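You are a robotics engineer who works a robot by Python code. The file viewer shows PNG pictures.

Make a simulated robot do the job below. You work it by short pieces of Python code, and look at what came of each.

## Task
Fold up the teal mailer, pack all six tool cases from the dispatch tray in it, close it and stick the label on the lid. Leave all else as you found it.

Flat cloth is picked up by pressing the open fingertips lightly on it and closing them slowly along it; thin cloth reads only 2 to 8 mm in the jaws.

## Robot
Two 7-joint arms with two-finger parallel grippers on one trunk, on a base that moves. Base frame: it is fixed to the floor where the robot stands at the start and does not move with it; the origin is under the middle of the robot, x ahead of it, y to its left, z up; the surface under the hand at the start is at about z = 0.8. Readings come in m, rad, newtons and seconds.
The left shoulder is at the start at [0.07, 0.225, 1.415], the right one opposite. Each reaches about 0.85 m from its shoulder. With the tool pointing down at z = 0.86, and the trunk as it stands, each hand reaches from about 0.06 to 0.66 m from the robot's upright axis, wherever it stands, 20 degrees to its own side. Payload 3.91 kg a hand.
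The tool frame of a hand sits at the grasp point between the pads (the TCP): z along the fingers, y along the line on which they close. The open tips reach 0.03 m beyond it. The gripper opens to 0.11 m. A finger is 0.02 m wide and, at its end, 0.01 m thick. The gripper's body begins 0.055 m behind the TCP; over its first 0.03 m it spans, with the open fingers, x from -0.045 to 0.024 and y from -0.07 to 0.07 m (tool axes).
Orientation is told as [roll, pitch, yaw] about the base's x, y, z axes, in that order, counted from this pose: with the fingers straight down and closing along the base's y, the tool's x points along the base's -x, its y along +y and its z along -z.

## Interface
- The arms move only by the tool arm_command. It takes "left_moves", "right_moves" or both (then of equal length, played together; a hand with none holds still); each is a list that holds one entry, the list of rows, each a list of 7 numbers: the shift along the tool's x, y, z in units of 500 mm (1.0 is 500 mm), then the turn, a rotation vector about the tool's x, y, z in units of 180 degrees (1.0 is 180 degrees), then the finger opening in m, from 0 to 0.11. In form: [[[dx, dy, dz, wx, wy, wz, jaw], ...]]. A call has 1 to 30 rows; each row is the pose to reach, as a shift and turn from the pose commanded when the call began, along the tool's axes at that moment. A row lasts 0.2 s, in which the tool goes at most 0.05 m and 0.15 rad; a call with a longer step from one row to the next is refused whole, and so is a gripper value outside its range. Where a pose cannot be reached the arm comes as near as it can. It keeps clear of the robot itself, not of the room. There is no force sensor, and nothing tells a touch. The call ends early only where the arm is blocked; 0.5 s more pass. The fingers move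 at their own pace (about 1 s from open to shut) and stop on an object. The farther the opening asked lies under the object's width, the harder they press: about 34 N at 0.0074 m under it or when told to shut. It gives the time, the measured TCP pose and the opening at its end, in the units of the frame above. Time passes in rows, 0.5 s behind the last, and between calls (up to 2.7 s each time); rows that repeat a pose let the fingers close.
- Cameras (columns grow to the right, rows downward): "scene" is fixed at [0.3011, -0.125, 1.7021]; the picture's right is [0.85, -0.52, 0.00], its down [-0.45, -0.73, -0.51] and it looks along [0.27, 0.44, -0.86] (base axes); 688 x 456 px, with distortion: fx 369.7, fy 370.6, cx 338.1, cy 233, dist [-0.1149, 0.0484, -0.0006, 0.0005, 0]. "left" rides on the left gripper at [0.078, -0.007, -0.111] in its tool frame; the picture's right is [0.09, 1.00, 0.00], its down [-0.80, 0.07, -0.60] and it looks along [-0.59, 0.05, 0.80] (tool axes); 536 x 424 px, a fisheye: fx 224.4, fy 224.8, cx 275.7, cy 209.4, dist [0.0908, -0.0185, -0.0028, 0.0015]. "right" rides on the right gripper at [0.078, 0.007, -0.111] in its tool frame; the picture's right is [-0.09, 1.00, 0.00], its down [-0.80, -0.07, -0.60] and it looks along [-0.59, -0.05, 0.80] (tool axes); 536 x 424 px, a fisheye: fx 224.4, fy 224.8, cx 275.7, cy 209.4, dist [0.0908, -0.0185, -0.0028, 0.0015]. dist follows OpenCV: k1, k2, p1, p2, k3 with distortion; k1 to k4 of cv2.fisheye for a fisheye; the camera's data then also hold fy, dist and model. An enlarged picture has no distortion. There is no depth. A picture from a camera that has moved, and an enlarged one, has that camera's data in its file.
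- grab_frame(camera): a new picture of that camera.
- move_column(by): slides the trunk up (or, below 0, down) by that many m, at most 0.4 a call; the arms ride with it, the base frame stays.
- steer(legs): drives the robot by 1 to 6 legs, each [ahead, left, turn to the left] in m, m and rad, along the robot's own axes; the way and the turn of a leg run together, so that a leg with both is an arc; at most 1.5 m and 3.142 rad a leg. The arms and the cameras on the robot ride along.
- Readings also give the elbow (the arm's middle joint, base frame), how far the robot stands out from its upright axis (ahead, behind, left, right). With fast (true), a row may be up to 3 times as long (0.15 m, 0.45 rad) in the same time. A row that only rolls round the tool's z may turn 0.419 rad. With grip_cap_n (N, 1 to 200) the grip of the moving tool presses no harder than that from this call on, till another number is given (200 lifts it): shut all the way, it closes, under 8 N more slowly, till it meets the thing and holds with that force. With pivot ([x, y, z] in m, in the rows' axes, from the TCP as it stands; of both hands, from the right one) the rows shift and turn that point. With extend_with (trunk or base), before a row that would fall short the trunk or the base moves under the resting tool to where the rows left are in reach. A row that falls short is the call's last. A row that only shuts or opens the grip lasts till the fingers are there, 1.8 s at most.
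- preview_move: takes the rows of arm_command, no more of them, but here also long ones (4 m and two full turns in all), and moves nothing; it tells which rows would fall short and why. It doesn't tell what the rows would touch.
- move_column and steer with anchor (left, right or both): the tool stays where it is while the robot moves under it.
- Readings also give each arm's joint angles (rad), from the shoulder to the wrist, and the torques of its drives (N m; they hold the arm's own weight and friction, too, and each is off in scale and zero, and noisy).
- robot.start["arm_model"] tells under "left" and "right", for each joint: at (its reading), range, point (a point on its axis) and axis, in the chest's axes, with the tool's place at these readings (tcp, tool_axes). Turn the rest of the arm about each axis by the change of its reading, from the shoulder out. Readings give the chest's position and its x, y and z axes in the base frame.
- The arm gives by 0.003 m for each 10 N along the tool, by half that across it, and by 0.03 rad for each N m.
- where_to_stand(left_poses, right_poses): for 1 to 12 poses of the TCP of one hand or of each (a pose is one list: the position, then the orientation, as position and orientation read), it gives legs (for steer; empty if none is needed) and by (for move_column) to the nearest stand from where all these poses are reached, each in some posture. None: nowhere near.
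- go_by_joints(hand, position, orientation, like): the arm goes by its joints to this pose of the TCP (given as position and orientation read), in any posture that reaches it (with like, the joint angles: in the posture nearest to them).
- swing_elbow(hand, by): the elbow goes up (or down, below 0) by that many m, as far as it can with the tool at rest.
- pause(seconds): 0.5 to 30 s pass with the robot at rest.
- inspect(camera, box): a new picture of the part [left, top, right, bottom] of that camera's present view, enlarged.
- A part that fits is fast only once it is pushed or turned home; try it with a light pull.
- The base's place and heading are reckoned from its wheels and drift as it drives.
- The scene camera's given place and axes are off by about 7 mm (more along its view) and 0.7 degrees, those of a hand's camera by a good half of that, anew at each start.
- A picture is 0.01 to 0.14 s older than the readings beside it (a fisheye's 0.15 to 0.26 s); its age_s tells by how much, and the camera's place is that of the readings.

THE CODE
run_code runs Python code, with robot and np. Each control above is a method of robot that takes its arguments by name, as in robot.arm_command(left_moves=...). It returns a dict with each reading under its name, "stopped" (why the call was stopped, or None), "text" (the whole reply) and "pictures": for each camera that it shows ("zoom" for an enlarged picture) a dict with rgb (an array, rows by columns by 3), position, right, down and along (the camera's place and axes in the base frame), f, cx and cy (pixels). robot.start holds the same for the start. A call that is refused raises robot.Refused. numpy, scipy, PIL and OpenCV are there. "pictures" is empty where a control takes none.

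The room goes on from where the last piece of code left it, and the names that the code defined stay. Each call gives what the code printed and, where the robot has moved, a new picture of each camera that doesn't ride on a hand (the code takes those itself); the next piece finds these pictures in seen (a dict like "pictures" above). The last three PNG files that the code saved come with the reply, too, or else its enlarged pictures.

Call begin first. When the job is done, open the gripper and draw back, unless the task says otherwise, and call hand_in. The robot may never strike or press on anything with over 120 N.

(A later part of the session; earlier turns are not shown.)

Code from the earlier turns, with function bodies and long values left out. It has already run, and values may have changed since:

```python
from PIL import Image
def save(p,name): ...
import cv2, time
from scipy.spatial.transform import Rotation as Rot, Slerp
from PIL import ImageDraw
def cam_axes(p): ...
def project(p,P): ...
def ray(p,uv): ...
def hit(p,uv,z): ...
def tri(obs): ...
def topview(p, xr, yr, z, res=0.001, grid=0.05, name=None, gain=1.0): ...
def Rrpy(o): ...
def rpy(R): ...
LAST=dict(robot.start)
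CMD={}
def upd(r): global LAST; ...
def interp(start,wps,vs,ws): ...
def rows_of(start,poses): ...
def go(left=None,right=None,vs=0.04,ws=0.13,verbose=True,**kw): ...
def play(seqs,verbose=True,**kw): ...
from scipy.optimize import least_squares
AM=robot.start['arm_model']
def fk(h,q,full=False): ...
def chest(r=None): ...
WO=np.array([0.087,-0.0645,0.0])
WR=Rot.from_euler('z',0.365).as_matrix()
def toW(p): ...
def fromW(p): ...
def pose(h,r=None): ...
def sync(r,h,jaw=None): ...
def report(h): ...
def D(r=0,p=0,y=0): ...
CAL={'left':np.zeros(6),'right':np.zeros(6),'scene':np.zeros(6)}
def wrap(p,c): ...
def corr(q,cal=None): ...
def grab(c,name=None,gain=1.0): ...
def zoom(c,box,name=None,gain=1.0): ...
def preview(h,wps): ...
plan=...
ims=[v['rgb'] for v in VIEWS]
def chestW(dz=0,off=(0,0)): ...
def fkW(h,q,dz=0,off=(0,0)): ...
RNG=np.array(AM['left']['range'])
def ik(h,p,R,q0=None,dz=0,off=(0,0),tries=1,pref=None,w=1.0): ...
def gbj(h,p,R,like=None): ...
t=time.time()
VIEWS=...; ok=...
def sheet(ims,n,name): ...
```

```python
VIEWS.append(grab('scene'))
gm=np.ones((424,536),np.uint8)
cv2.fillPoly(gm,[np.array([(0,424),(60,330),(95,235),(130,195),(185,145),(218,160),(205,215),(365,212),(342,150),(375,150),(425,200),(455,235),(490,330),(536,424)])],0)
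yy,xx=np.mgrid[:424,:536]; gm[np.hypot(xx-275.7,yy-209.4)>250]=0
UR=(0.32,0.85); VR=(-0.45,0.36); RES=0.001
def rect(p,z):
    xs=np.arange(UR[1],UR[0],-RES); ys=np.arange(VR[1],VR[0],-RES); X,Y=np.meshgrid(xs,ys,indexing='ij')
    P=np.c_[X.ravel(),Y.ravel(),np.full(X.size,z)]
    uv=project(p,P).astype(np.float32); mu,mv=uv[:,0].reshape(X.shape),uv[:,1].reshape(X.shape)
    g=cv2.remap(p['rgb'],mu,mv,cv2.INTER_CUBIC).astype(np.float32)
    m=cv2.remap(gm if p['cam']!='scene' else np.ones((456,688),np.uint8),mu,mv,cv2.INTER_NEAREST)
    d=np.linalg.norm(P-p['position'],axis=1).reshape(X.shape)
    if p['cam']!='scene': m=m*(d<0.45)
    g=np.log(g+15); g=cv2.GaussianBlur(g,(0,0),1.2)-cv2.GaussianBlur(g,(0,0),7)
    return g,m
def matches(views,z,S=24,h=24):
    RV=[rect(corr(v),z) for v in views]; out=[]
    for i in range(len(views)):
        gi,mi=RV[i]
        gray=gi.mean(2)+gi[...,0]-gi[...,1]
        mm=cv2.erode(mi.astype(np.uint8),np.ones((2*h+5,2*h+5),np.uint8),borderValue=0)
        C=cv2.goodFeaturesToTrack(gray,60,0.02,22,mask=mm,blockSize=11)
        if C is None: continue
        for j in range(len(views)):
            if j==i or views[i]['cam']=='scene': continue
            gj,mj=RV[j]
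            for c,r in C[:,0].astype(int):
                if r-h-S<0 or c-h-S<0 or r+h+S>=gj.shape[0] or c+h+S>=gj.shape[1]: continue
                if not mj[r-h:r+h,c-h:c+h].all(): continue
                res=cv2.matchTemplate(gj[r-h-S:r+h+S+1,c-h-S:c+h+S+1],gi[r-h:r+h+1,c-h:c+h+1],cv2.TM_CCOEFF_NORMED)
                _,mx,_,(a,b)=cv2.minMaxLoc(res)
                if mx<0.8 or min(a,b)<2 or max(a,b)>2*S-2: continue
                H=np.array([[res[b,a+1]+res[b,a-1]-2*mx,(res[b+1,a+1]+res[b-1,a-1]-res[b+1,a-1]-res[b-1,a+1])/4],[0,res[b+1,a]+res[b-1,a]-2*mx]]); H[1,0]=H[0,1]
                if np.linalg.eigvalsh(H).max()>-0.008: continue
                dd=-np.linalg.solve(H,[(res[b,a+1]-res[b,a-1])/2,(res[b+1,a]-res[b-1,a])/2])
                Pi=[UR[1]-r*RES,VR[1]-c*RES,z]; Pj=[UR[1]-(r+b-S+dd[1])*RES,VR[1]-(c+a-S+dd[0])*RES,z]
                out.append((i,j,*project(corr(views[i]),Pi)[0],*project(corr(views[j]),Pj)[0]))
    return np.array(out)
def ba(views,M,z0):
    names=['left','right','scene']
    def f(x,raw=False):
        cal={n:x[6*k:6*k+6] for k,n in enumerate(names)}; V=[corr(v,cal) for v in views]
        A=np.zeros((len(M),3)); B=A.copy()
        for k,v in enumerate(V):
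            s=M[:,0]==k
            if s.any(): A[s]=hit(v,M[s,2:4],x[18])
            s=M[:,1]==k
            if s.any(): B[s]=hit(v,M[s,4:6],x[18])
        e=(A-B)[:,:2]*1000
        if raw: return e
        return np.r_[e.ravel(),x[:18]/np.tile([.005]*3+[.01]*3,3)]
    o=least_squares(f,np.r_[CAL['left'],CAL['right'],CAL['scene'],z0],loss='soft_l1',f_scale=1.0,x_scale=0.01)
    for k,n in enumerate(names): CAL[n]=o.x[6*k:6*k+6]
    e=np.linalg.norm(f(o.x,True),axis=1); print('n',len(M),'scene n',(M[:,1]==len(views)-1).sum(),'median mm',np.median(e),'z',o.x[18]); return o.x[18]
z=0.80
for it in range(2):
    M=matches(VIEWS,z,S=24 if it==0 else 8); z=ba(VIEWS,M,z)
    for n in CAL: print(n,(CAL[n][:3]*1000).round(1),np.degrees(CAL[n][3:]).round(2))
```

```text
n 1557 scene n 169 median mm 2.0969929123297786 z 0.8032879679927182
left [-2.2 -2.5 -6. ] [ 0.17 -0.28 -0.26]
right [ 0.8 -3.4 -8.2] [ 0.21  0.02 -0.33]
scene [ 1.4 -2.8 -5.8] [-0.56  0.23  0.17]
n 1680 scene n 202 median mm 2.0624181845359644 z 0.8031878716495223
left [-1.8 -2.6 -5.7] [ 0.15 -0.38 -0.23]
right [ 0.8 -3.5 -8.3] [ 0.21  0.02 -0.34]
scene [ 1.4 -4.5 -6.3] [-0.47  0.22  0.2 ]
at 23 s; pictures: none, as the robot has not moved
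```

```python
V=[corr(v) for v in VIEWS]
A=np.array([hit(V[int(m[0])],m[2:4],z)[0] for m in M]); B=np.array([hit(V[int(m[1])],m[4:6],z)[0] for m in M]); E=(A-B)[:,:2]*1000
for k in range(len(V)):
    s=M[:,0]==k; t=M[:,1]==k; e=np.r_[E[s],-E[t]]
    if len(e): print(k,V[k]['cam'],len(e),np.median(e,0).round(1),e.std(0).round(1))
sheet([np.array(topview(V[k],(0.3,0.9),(-0.35,0.35),0.803,res=0.001,gain=1.5)) for k in (16,8,9,11)],2,'top.png')
```

```text
0 left 218 [ 0.6 -0.6] [0.9 1.5]
1 right 126 [-1.   1.6] [1.  1.2]
2 left 228 [ 0.7 -0.4] [0.8 1.3]
3 right 184 [ 0.9 -0.8] [1.  1.5]
4 left 280 [-0.4  1.3] [1.1 1.4]
5 right 295 [2.2 3.3] [1.2 1.4]
6 left 278 [-1.2  1.4] [1.  1.3]
7 right 290 [-2.1 -1.7] [1.2 1.6]
8 left 311 [-0.5 -1.6] [1.3 1.3]
9 right 251 [-0.   0.1] [1.4 1.8]
10 left 156 [-0.6 -0.3] [1.4 1.5]
11 right 99 [-0.5  1.2] [1.3 1.9]
12 left 144 [ 0.4 -0.1] [1.1 0.9]
13 right 67 [ 1.5 -0.3] [1.1 1.5]
14 left 118 [1.1 0.5] [1.2 1.5]
15 right 113 [ 0.4 -2.2] [1.7 1.3]
16 scene 202 [-0.1  0.1] [1.2 1.5]
at 23 s; pictures: top.png
```

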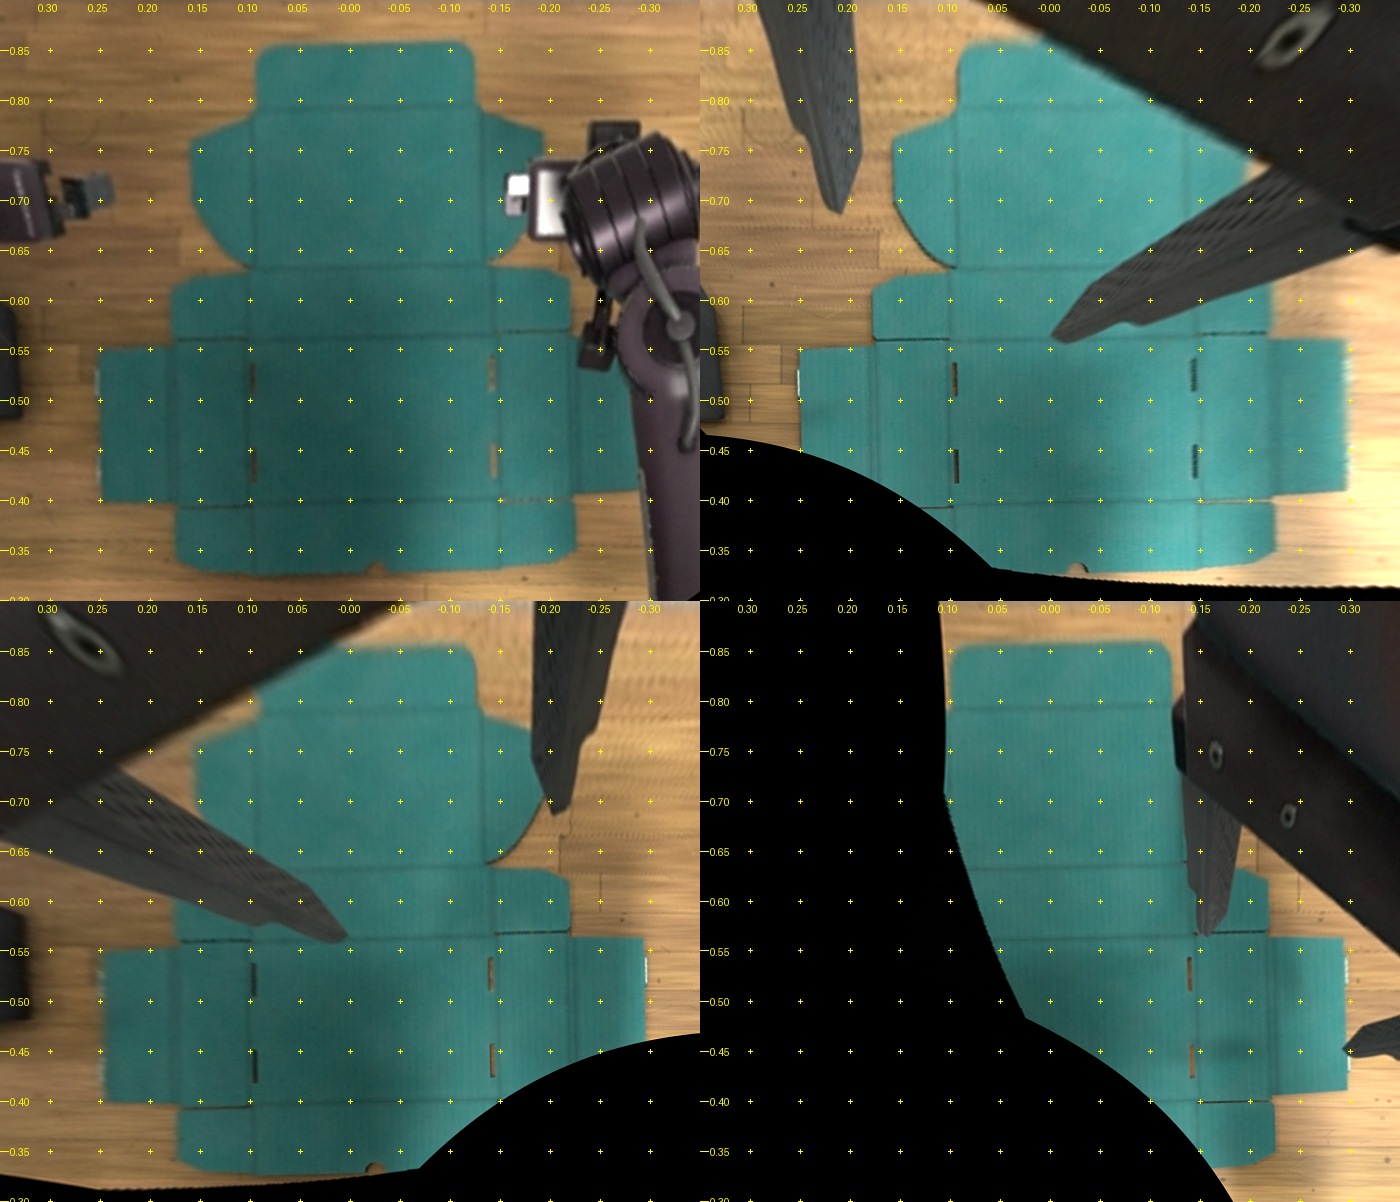

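```python
go(left=[([0.40,0.30,0.92],D(0,0,0),0.0)],right=[([0.42,-0.35,0.90],D(0,0,0),0.0)])
go(left=[([0.37,0.25,0.85],D(0,0,0),0.0)],right=[([0.42,-0.35,0.85],D(0,0,0),0.0)])
for zc in [0.842,0.838,0.836,0.834,0.832,0.830,0.828,0.826]:
    go(left=[([0.37,0.25,zc],None,None,2)],right=[([0.42,-0.35,zc],None,None,2)],verbose=False)
    el=pose('left')[0][2]-zc; er=pose('right')[0][2]-zc
    print(zc,pose('left')[0],round(el*1000,1),LAST['left_joint torques'][:4],pose('right')[0],round(er*1000,1),LAST['right_joint torques'][:4])
    if max(el,er)>0.004: break
```

```text
left pos [0.4013 0.3009 0.9219] rpy [0.1 0.1 0.1] jaw 0.0 err mm [1.3 0.9 1.9] rot err [0.1 0.1 0.1]
right pos [ 0.4211 -0.3505  0.9012] rpy [-0.1 -0.1  0.1] jaw 0.0003 err mm [ 1.1 -0.5  1.2] rot err [-0.1 -0.1  0.1]
left pos [0.3705 0.2504 0.8506] rpy [0.2 0.  0.1] jaw 0.0 err mm [0.5 0.4 0.6] rot err [0.2 0.  0.1]
right pos [ 0.4194 -0.3507  0.8501] rpy [-0.1 -0.1  0.1] jaw 0.0003 err mm [-0.6 -0.7  0.1] rot err [-0.1 -0.1  0.1]
0.842 [0.3686 0.2512 0.8433] 1.3 [5.43, 1.24, 0.72, 8.72] [ 0.4209 -0.3504  0.8418] -0.2 [8.73, 3.81, 1.54, 7.71]
0.838 [0.3699 0.2495 0.8396] 1.6 [6.11, 1.23, 1.28, 8.63] [ 0.42   -0.351   0.8373] -0.7 [8.19, 4.37, 1.7, 8.23]
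0.836 [0.3694 0.2502 0.836 ] 0.0 [5.56, 0.94, 0.94, 8.96] [ 0.4196 -0.3496  0.8347] -1.3 [8.7, 3.4, 1.7, 8.08]
0.834 [0.3693 0.2498 0.8343] 0.3 [6.2, 0.85, 0.94, 8.8] [ 0.4192 -0.3503  0.832 ] -2.0 [7.68, 3.45, 2.03, 8.13]
0.832 [0.3697 0.2488 0.8315] -0.5 [6.03, 0.77, 1.2, 8.97] [ 0.4204 -0.3495  0.8323] 0.3 [8.45, 4.13, 1.82, 8.22]
0.83 [0.3699 0.2497 0.8301] 0.1 [6.19, 1.11, 0.86, 8.93] [ 0.4201 -0.3495  0.8302] 0.2 [7.32, 3.7, 1.81, 6.81]
0.828 [0.3699 0.25   0.83  ] 2.0 [3.99, 1.03, 0.55, 7.56] [ 0.42   -0.3495  0.8302] 2.2 [6.11, 3.89, 1.59, 5.19]
0.826 [0.3698 0.2501 0.83  ] 4.0 [3.73, 1.24, 0.98, 5.62] [ 0.4201 -0.3495  0.8302] 4.2 [5.33, 3.53, 1.43, 4.13]
at 32 s; pictures: scene
```

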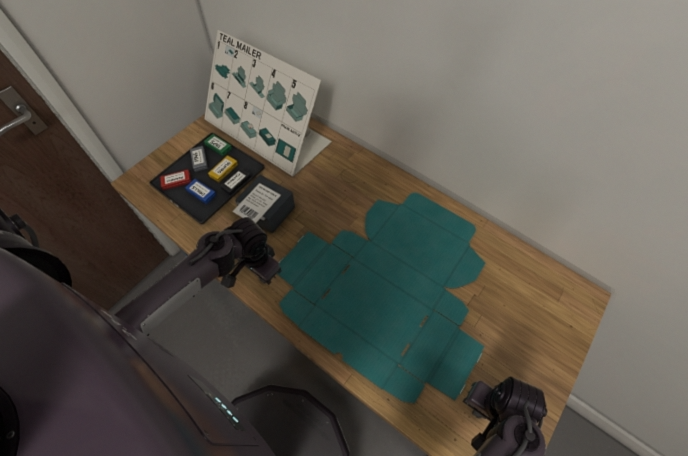

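```python
Lc=grab('left','l.png',1.4); Rc=grab('right','r.png',1.4)
go(left=[([0.37,0.25,0.86],None,None)],right=[([0.42,-0.35,0.86],None,None)])
zoom('left',[215,120,335,240],'z1.png',1.6)
```

```text
left pos [0.3718 0.2512 0.8609] rpy [ 0.1 -0.1  0.1] jaw 0.0 err mm [1.8 1.2 0.9] rot err [ 0.1 -0.1  0.1]
right pos [ 0.4191 -0.3485  0.8592] rpy [-0.1 -0.1  0.1] jaw 0.0003 err mm [-0.9  1.5 -0.8] rot err [-0.1 -0.1  0.1]
at 33 s; pictures: scene, l.png, r.png, z1.png
```

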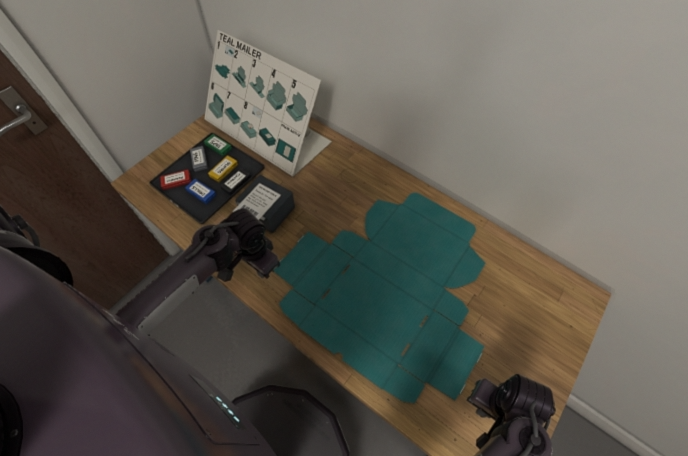

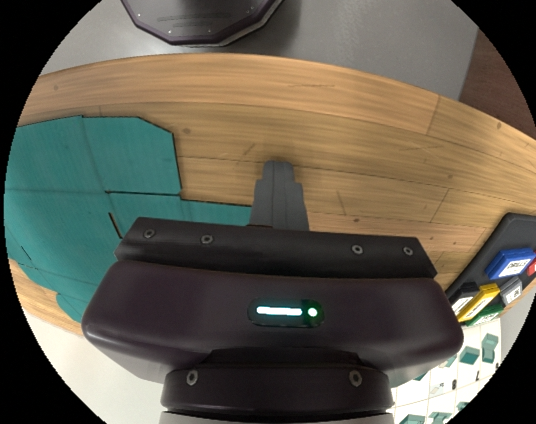

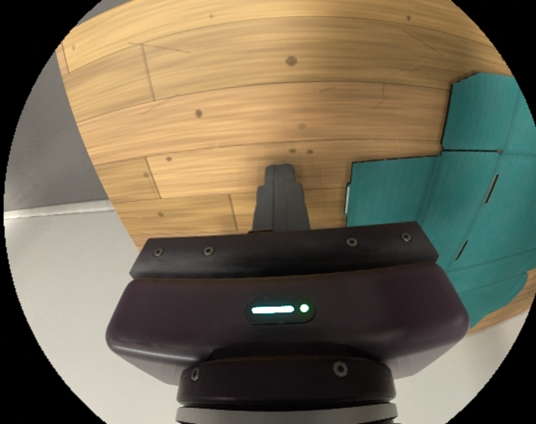

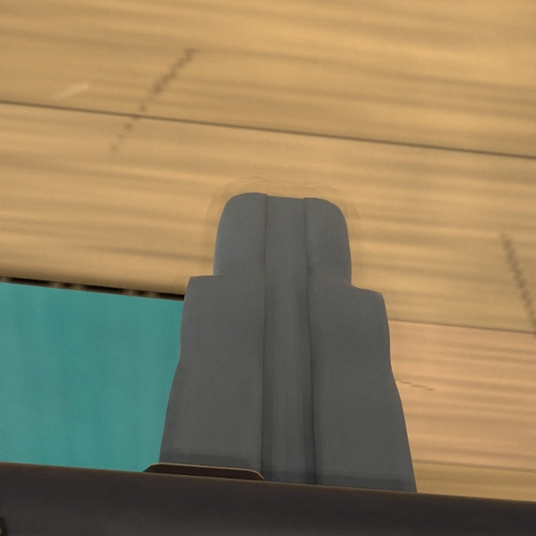

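```python
go(left=[([0.40,0.25,0.90],None,None),([0.48,0.08,0.88],D(0,0,0),0.05)],right=[([0.42,-0.32,0.93],None,0.11),([0.45,-0.14,0.93],D(0,-60,70),0.11)])
print(LAST['left_joint angles'],LAST['right_joint angles'])
robot.pause(seconds=0.5)
p=grab('right','r.png',1.3)
print(project(p,[0.48,0.08,0.88]))
```

```text
left pos [0.483  0.0815 0.8801] rpy [0.1 0.1 0.1] jaw 0.0503 err mm [3.  1.5 0.1] rot err [0.1 0.1 0.1]
right pos [ 0.4492 -0.1417  0.9296] rpy [  0.1 -60.3  70. ] jaw 0.1101 err mm [-0.8 -1.7 -0.4] rot err [ 0.3 -0.   0.1]
[0.178, -0.052, -0.325, 1.293, -0.079, -1.475, 0.407] [0.01, 0.316, 0.051, 1.319, -1.274, -0.155, -0.133]
[[310.8001 155.6464]]
at 37 s; pictures: scene, r.png
```

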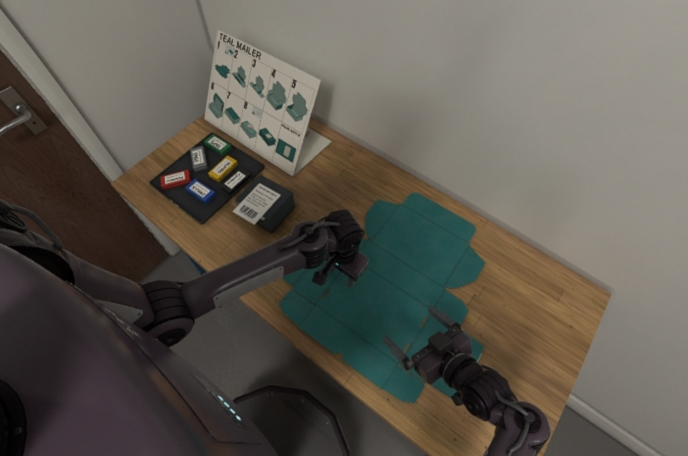

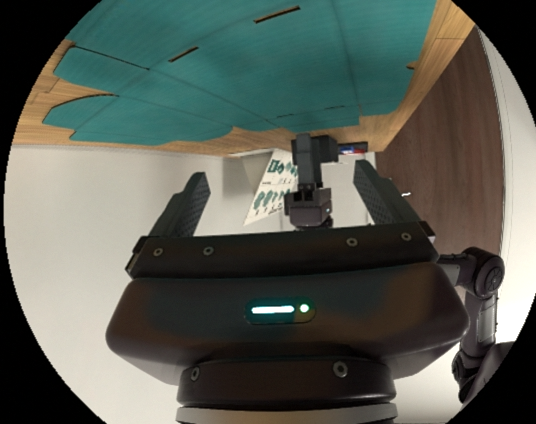

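```python
def zup(c,box,name,gain=1.5):
    p=zoom(c,box); Image.fromarray(np.clip(p['rgb'][::-1,::-1].astype(float)*gain,0,255).astype(np.uint8)).save(name); return p
zup('right',[255,115,365,235],'z1.png',1.8)
zup('right',[35,30,215,170],'z2.png',1.5)
go(left=[(None,D(0,0,-80),None)])
zup('right',[255,115,365,235],'z3.png',1.8)
```

```text
left pos [0.4798 0.0792 0.8779] rpy [ -0.2   0.1 -80. ] jaw 0.0503 err mm [-0.2 -0.8 -2.1] rot err [ 0.1  0.2 -0. ]
at 40 s; pictures: scene, z1.png, z2.png, z3.png
```

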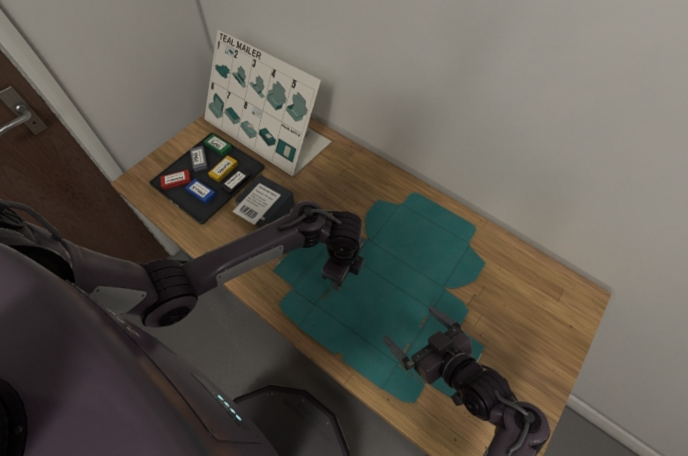

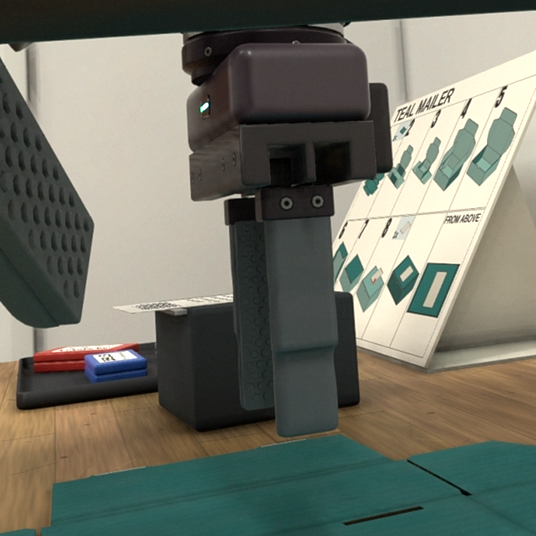

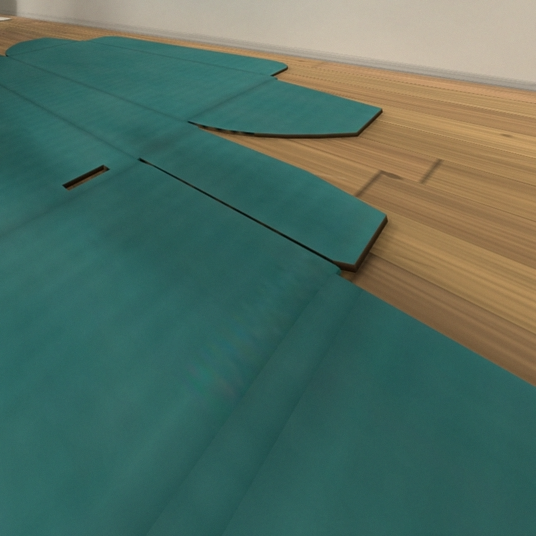

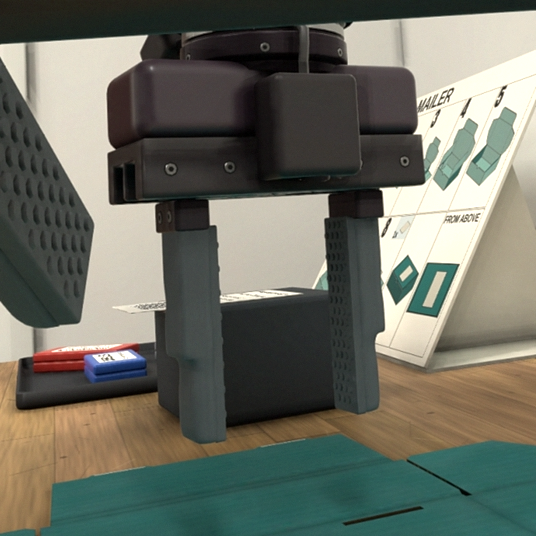

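```python
go(left=[([0.44,0.15,0.92],None,None),([0.36,0.30,0.93],D(0,-10,0),0.0)],right=[([0.40,-0.40,0.94],D(0,-20,0),0.0)])
def mosaic(ur,vr,z,res=0.0005,name=None,gain=1.6,grid=0.05,n=(2,2)):
    S=grab('scene'); us=np.arange(ur[1],ur[0],-res); vs=np.arange(vr[1],vr[0],-res)
    out=np.zeros((len(us),len(vs),3),np.uint8)
    for ia in np.array_split(np.arange(len(us)),n[0]):
        for ib in np.array_split(np.arange(len(vs)),n[1]):
            X,Y=np.meshgrid(us[ia],vs[ib],indexing='ij'); P=np.c_[X.ravel(),Y.ravel(),np.full(X.size,z)]
            uv=project(S,P[::37]); b=np.r_[uv.min(0)-6,uv.max(0)+6]; b=np.clip(b,0,[687,455,687,455])
            Z=zoom('scene',b); uv=project(Z,P).astype(np.float32)
            out[ia[0]:ia[-1]+1,ib[0]:ib[-1]+1]=cv2.remap(Z['rgb'],uv[:,0].reshape(X.shape),uv[:,1].reshape(X.shape),cv2.INTER_CUBIC)
    I=Image.fromarray(np.clip(out.astype(float)*gain,0,255).astype(np.uint8)); Dr=ImageDraw.Draw(I)
    for x in np.arange(np.ceil(ur[0]/grid)*grid,ur[1],grid):
        r=(ur[1]-x)/res; Dr.text((2,r-5),'%.2f'%x,fill=(255,255,0))
        for y in np.arange(np.ceil(vr[0]/grid)*grid,vr[1],grid):
            c=(vr[1]-y)/res; Dr.line([(c-2,r),(c+2,r)],fill=(255,255,0)); Dr.line([(c,r-2),(c,r+2)],fill=(255,255,0))
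    for y in np.arange(np.ceil(vr[0]/grid)*grid,vr[1],grid): Dr.text(((vr[1]-y)/res-12,2),'%.2f'%y,fill=(255,255,0))
    if name: I.save(name)
    return I
mosaic((0.27,0.90),(-0.33,0.30),0.803,name='top.png',n=(3,3))
```

```text
left pos [0.3596 0.3007 0.9319] rpy [-0.2 -9.7  0.1] jaw 0.0 err mm [-0.4  0.7  1.9] rot err [-0.2  0.3  0.1]
right pos [ 0.3997 -0.3991  0.9384] rpy [  0.1 -20.2   0.1] jaw 0.0 err mm [-0.3  0.9 -1.6] rot err [ 0.1 -0.2  0.1]
at 44 s; pictures: scene, top.png
```

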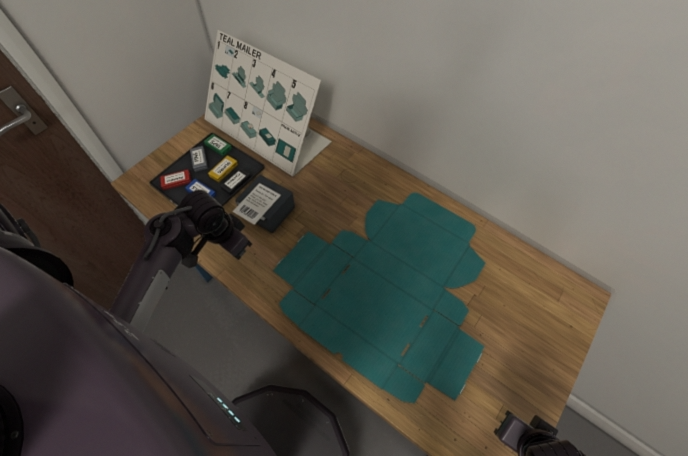

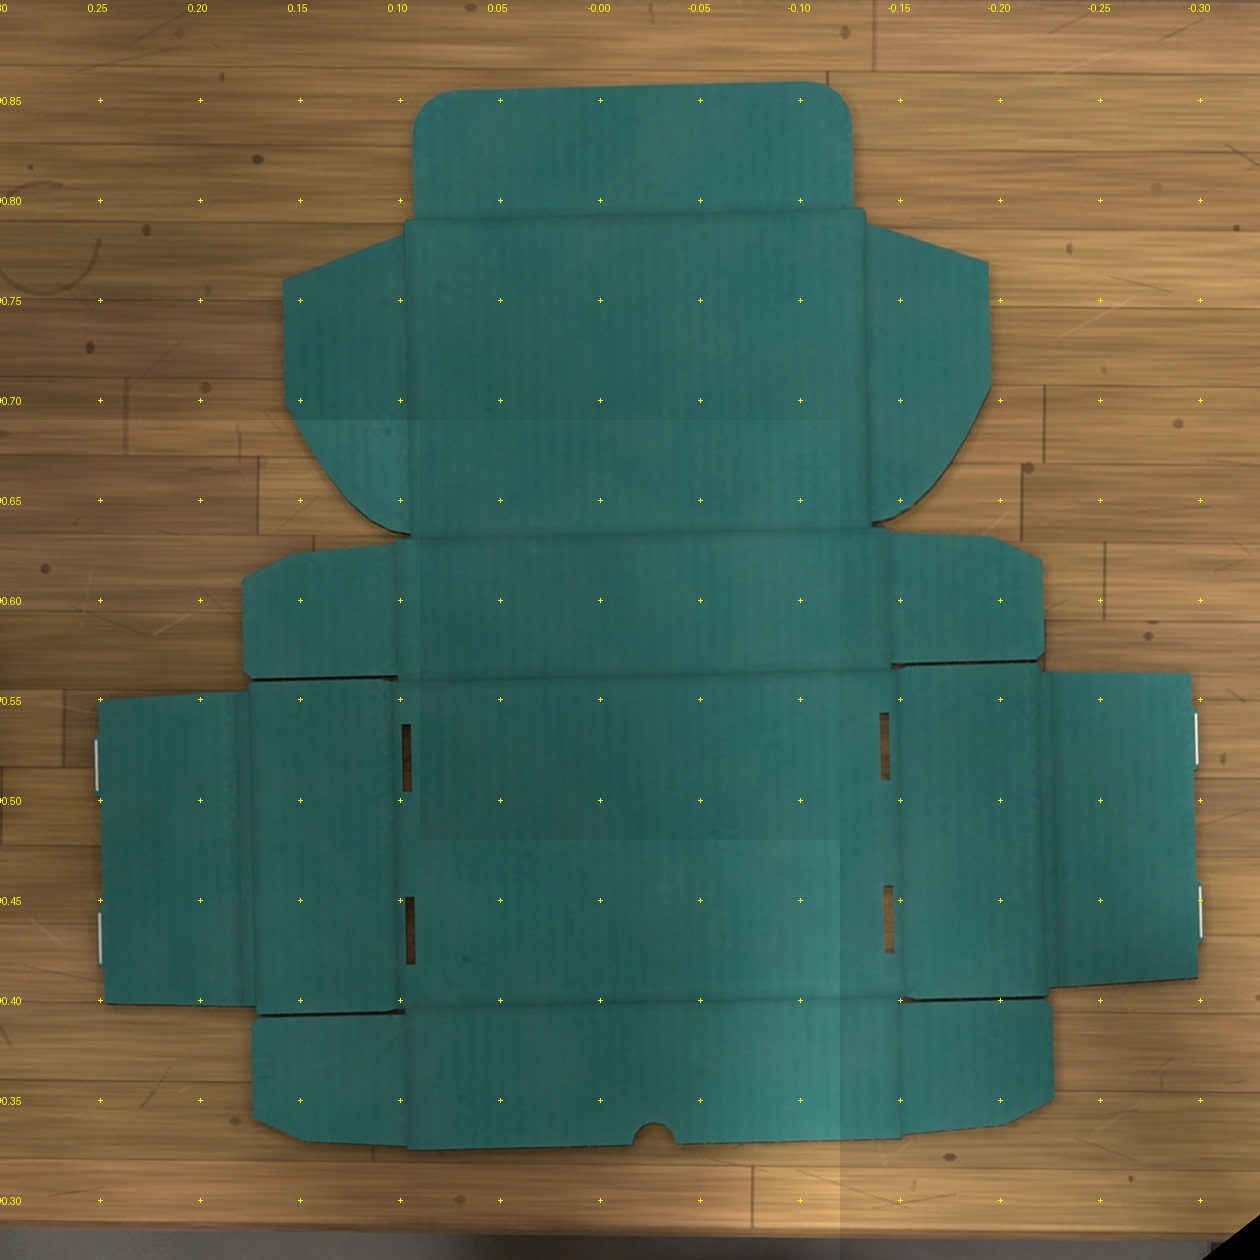

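```python
BOX=[0.4806,-0.0238,np.radians(1.4)]
def Rb(): return Rot.from_euler('z',BOX[2]).as_matrix()
def B(a,b,z): return np.array([BOX[0],BOX[1],0.8])+Rb()@np.array([a,b,z])
def toB(p): return (np.asarray(p)-np.array([BOX[0],BOX[1],0.8]))@Rb()
def Rx(d): return Rot.from_euler('x',d,degrees=True).as_matrix()
def Ry(d): return Rot.from_euler('y',d,degrees=True).as_matrix()
def Rz(d): return Rot.from_euler('z',d,degrees=True).as_matrix()
def T(pt,R,jaw=None,loc=(0,0,0.03),n=1):
    # waypoint: tool-local point loc is at box point pt, R given in box axes
    Q=Rb()@R; return (B(*pt)-Q@np.array(loc),Q,jaw,n)
def tipB(h,loc=(0,0,0.03)):
    p,R=pose(h); return toB(p+R@np.array(loc))
Rpin=D(0,-30,-90); lp=(0.01,0,0.03)
Rl=Ry(-5)@D(0,0,90); ll=(0,0.03,0.03)
for h,w in (('left',T((0.02,0.03,0.003),Rpin,0.09,lp)),('right',T((-0.1525,-0.03,0.0),Rl,0.06,ll))):
    print(ik(h,w[0],w[1],tries=3))
go(left=[T((0.02,0.03,0.06),Rpin,0.09,lp)],right=[T((-0.162,-0.03,0.06),Rl,0.06,ll)])
print(LAST['left_joint angles'],LAST['right_joint angles'])
```

```text
(array([ 0.4598,  0.    , -0.2622,  0.7131, -0.9226, -0.7549, -0.5145]), np.float64(3.4322344209357083e-06), np.float64(1.8717899891913442e-05))
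(array([-0.0935,  0.1554, -0.6191,  1.5276, -0.0755, -1.2901, -0.8883]), np.float64(8.292541638878198e-07), np.float64(4.731424821740823e-06))
left pos [0.497  0.0141 0.8911] rpy [  0.  -30.1 -88.6] jaw 0.0898 err mm [-2.7  1.1  0.1] rot err [-0.1 -0.   0. ]
right pos [ 0.3442 -0.0564  0.8939] rpy [-5.3 -0.1 91.7] jaw 0.0604 err mm [-2.5  0.7  1.4] rot err [ 0.1 -0.3  0.3]
[0.311, -0.14, 0.054, 1.04, -1.038, -1.129, -0.56] [0.059, 0.264, -0.63, 1.667, -1.127, -1.358, 0.171]
at 47 s; pictures: scene
```

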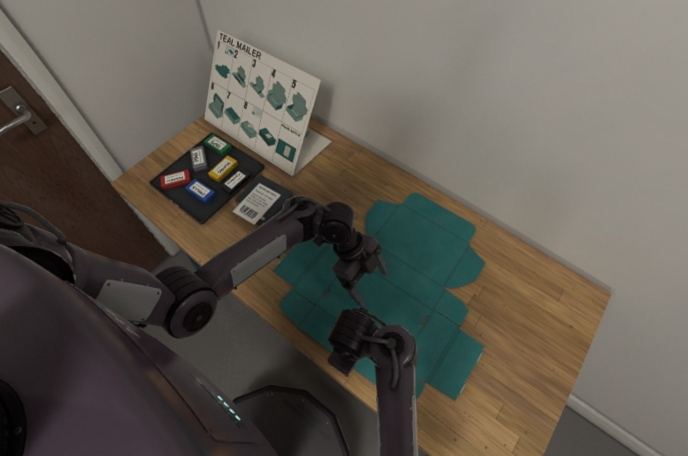

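```python
go(left=[T((0.02,0.03,0.012),Rpin,0.09,lp),T((0.02,0.03,-0.002),Rpin,0.09,lp,3)],right=[T((-0.160,-0.03,0.012),Rl,0.06,ll),T((-0.160,-0.03,0.0),Rl,0.06,ll,3)],vs=0.03)
print(tipB('left',lp),tipB('right',ll))
p=grab('right','r.png',1.4)
def zat(c,P,half=50,name='z.png',gain=1.6,flip=False,marks=None):
    S=grab(c); uv=project(S,P)[0]; H,W=S['rgb'].shape[:2]
    b=np.clip([uv[0]-half,uv[1]-half,uv[0]+half,uv[1]+half],0,[W-1,H-1,W-1,H-1])
    Z=zoom(c,b); im=np.clip(Z['rgb'].astype(float)*gain,0,255).astype(np.uint8).copy()
    if marks is not None:
        for q in project(Z,marks): cv2.drawMarker(im,(int(round(q[0])),int(round(q[1]))),(255,255,0),cv2.MARKER_CROSS,7,1)
    if flip: im=im[::-1,::-1]
    if name: Image.fromarray(im).save(name)
    Z['im']=im; return Z
zat('right',B(-0.14,-0.03,0),45,'z1.png',marks=[B(-0.1525,-0.05,0.003),B(-0.1525,-0.07,0.003)]);
```

```text
left pos [0.4991 0.0131 0.8335] rpy [  0.1 -30.2 -88.7] jaw 0.0899 err mm [-0.6  0.1  4.5] rot err [-0.2 -0.1 -0. ]
right pos [ 0.3457 -0.056   0.8329] rpy [-5.3 -0.1 91.6] jaw 0.0604 err mm [-3.   1.1  0.4] rot err [ 0.1 -0.3  0.2]
[0.0194 0.03   0.0025] [-0.1628 -0.0289  0.0003]
at 49 s; pictures: scene, r.png, z1.png
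```

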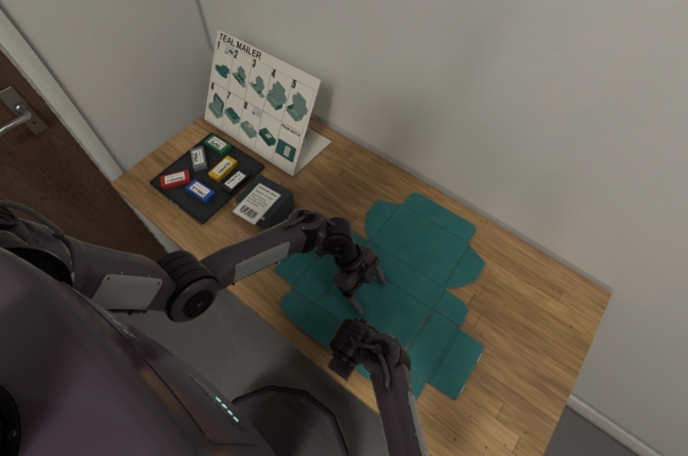

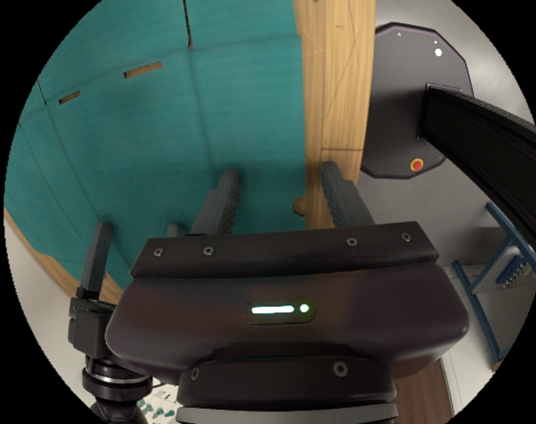

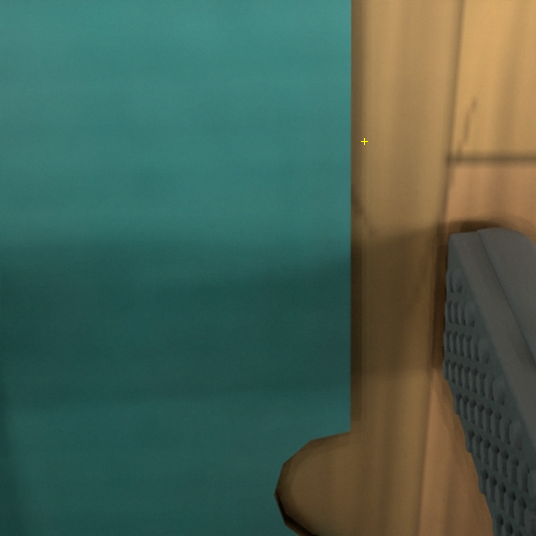

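```python
for a in (-0.152,-0.148,-0.145):
    go(right=[T((a,-0.03,0.0005),Rl,0.06,ll,2)],verbose=False); print(a,tipB('right',ll),tipB('left',lp))
r0=0.063
go(right=[T((-0.082-r0*np.cos(t),-0.03,0.0005+0.069*np.sin(t)),Rl,0.06,ll) for t in np.radians(np.arange(2.5,26,2.5))]); print(tipB('right',ll),tipB('left',lp))
p=grab('right','r.png',1.4); p=grab('left','l.png',1.4)
```

```text
-0.152 [-0.1557 -0.0292  0.0015] [0.0195 0.0299 0.0026]
-0.148 [-0.1516 -0.0291  0.0005] [0.0195 0.0299 0.0026]
-0.145 [-0.1502 -0.0287  0.0008] [0.0195 0.03   0.0026]
right pos [ 0.3692 -0.0552  0.8621] rpy [-5.   0.  91.5] jaw 0.0601 err mm [-0.3  1.3 -0.1] rot err [-0.   0.   0.1]
[-0.1394 -0.0287  0.0296] [0.0208 0.0315 0.0021]
at 54 s; pictures: scene, r.png, l.png
```

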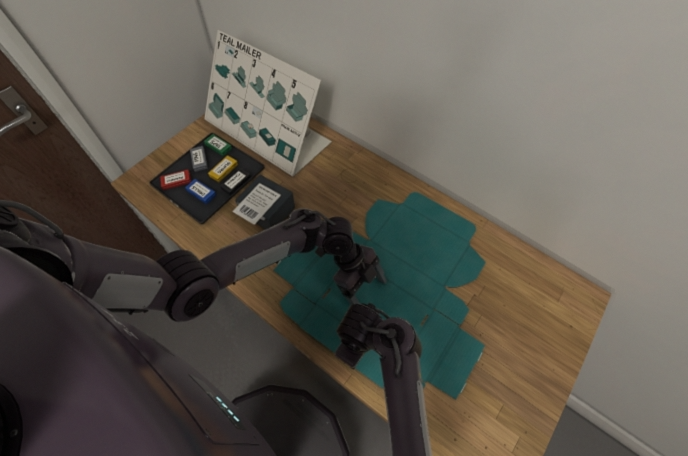

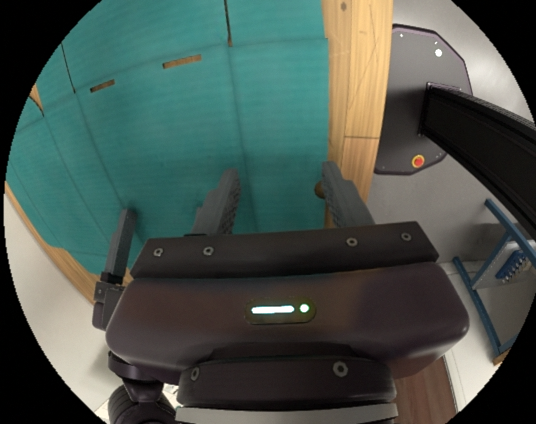

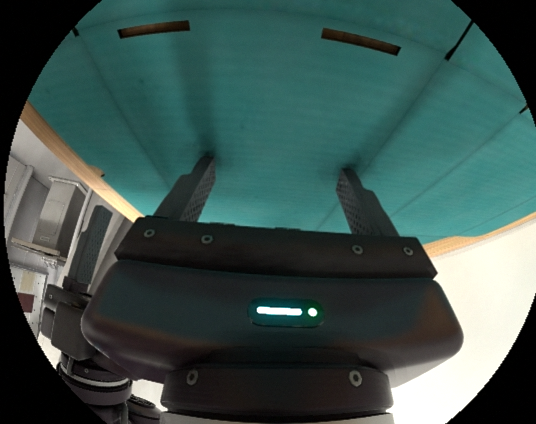

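```python
go(right=[T((-0.162,-0.03,0.02),Rl,0.06,ll),T((-0.160,-0.03,0.0),Rl,0.06,ll,3)],verbose=False)
ims=[]
for a,zz in ((-0.152,-0.0005),(-0.147,-0.0005),(-0.143,-0.0005),(-0.143,0.002),(-0.143,0.005),(-0.143,0.009)):
    go(right=[T((a,-0.03,zz),Rl,0.06,ll,2)],verbose=False); print(a,zz,tipB('right',ll),tipB('left',lp),LAST['right_grip_width'],np.degrees(rpy(pose('right')[1])).round(1))
    ims.append(zat('right',B(*tipB('right',ll)),30,None,1.8)['im'])
sheet(ims,3,'seq.png')
```

```text
-0.152 -0.0005 [-0.1569 -0.0296  0.0008] [0.0207 0.0314 0.0021] 0.0611 [-4.1  0.  91.8]
-0.147 -0.0005 [-0.1495 -0.0302  0.0005] [0.0208 0.0314 0.0021] 0.0609 [-4.2  0.1 91.7]
-0.143 -0.0005 [-0.1485 -0.0287  0.001 ] [0.0209 0.0315 0.0021] 0.0616 [-4.1 -0.  91.6]
-0.143 0.002 [-0.146  -0.03    0.0009] [0.0223 0.0299 0.0037] 0.0612 [-4.4  0.1 91.7]
-0.143 0.005 [-0.1456 -0.0293  0.0037] [0.0224 0.0299 0.0036] 0.0612 [-4.6  0.2 91.7]
-0.143 0.009 [-0.1464 -0.0292  0.0075] [0.0224 0.0299 0.0036] 0.061 [-4.7  0.1 91.7]
at 59 s; pictures: scene, seq.png
```

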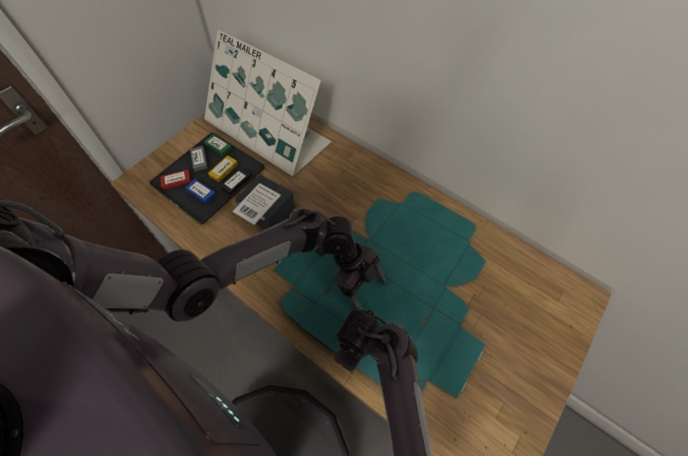

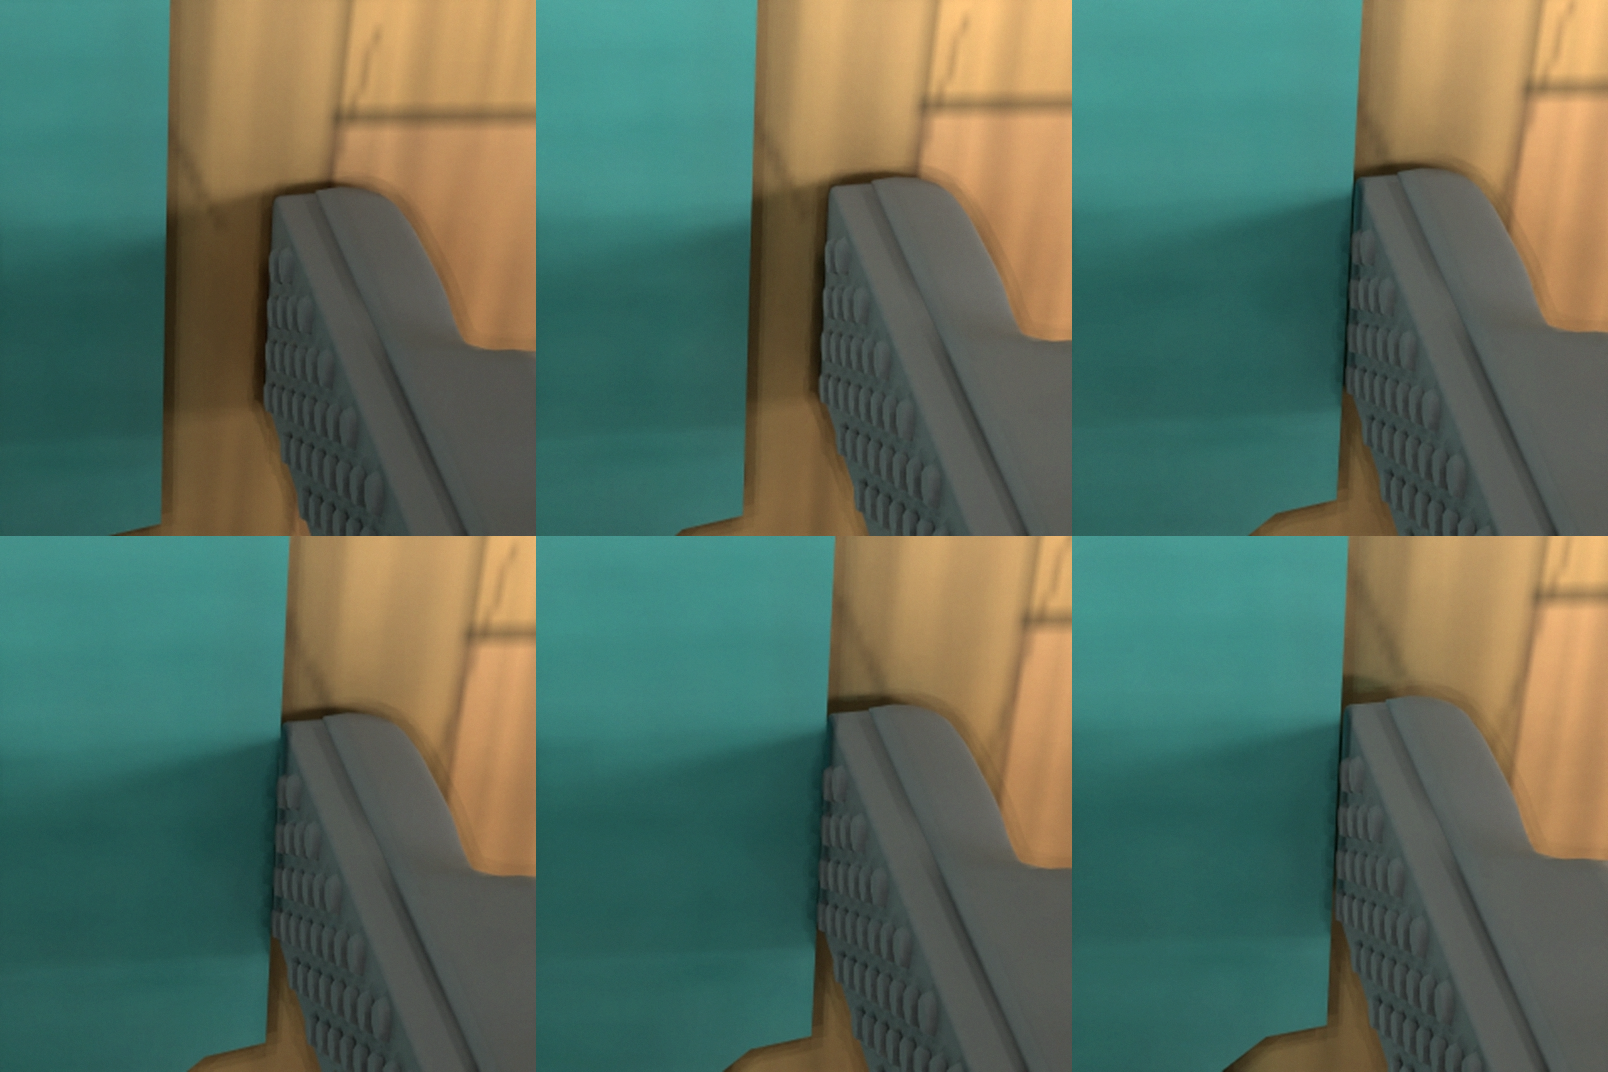

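```python
ims=[]
for t in np.radians([11,16,22,30]):
    go(right=[T((-0.076-0.0665*np.cos(t),-0.03,0.0005+0.068*np.sin(t)),Rl,0.06,ll,2)],verbose=False); print(tipB('right',ll),tipB('left',lp),LAST['right_grip_width'])
    ims.append(zat('right',B(*tipB('right',ll)),40,None,1.8)['im'])
sheet(ims,4,'seq.png')
p=grab('right','r.png',1.4); p=grab('left','l.png',1.4)
```

```text
[-0.1442 -0.0315  0.0115] [0.0225 0.0299 0.0036] 0.0608
[-0.1425 -0.0306  0.0161] [0.0227 0.0299 0.0036] 0.0612
[-0.1414 -0.0316  0.0223] [0.0242 0.0288 0.0025] 0.0612
[-0.1371 -0.031   0.0317] [0.0244 0.0288 0.0025] 0.0612
at 62 s; pictures: scene, r.png, l.png
```

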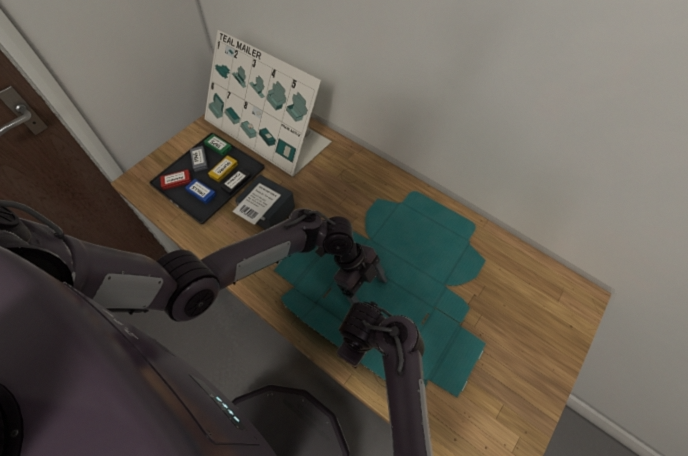

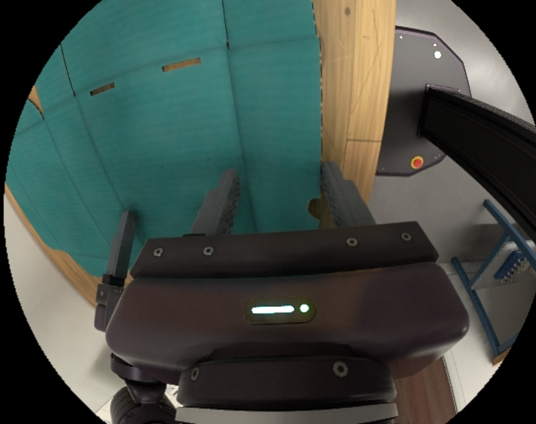

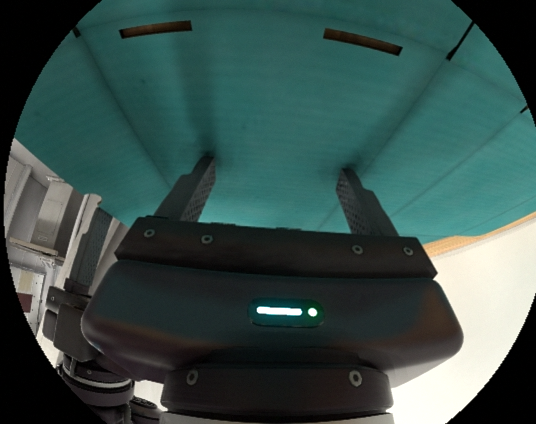

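```python
go(right=[T((-0.075-0.0665*np.cos(t),-0.03,0.0005+0.0665*np.sin(t)),Rl,0.06,ll) for t in np.radians([33,36,39,42,45])]); print(tipB('right',ll))
a=grab('left')
go(right=[T((-0.14,-0.03,0.045),Rl,0.06,ll,2),T((-0.162,-0.03,0.045),Rl,0.06,ll,3)])
b=grab('left'); robot.pause(seconds=2); c=grab('left')
sheet([np.clip(x['rgb'][100:300,0:200]*1.5,0,255).astype(np.uint8).repeat(2,0).repeat(2,1) for x in (a,b,c)],3,'seq.png')
p=grab('right','r.png',1.4)
```

```text
right pos [ 0.3823 -0.0568  0.879 ] rpy [-4.3  0.2 91.8] jaw 0.0612 err mm [-4.3 -0.7 -1. ] rot err [-0.2  0.7  0.4]
[-0.1267 -0.0309  0.0468]
right pos [ 0.3456 -0.0568  0.8781] rpy [-5.   0.1 91.7] jaw 0.0605 err mm [-1.1  0.3  0.6] rot err [-0.1  0.   0.3]
at 67 s; pictures: scene, seq.png, r.png
```

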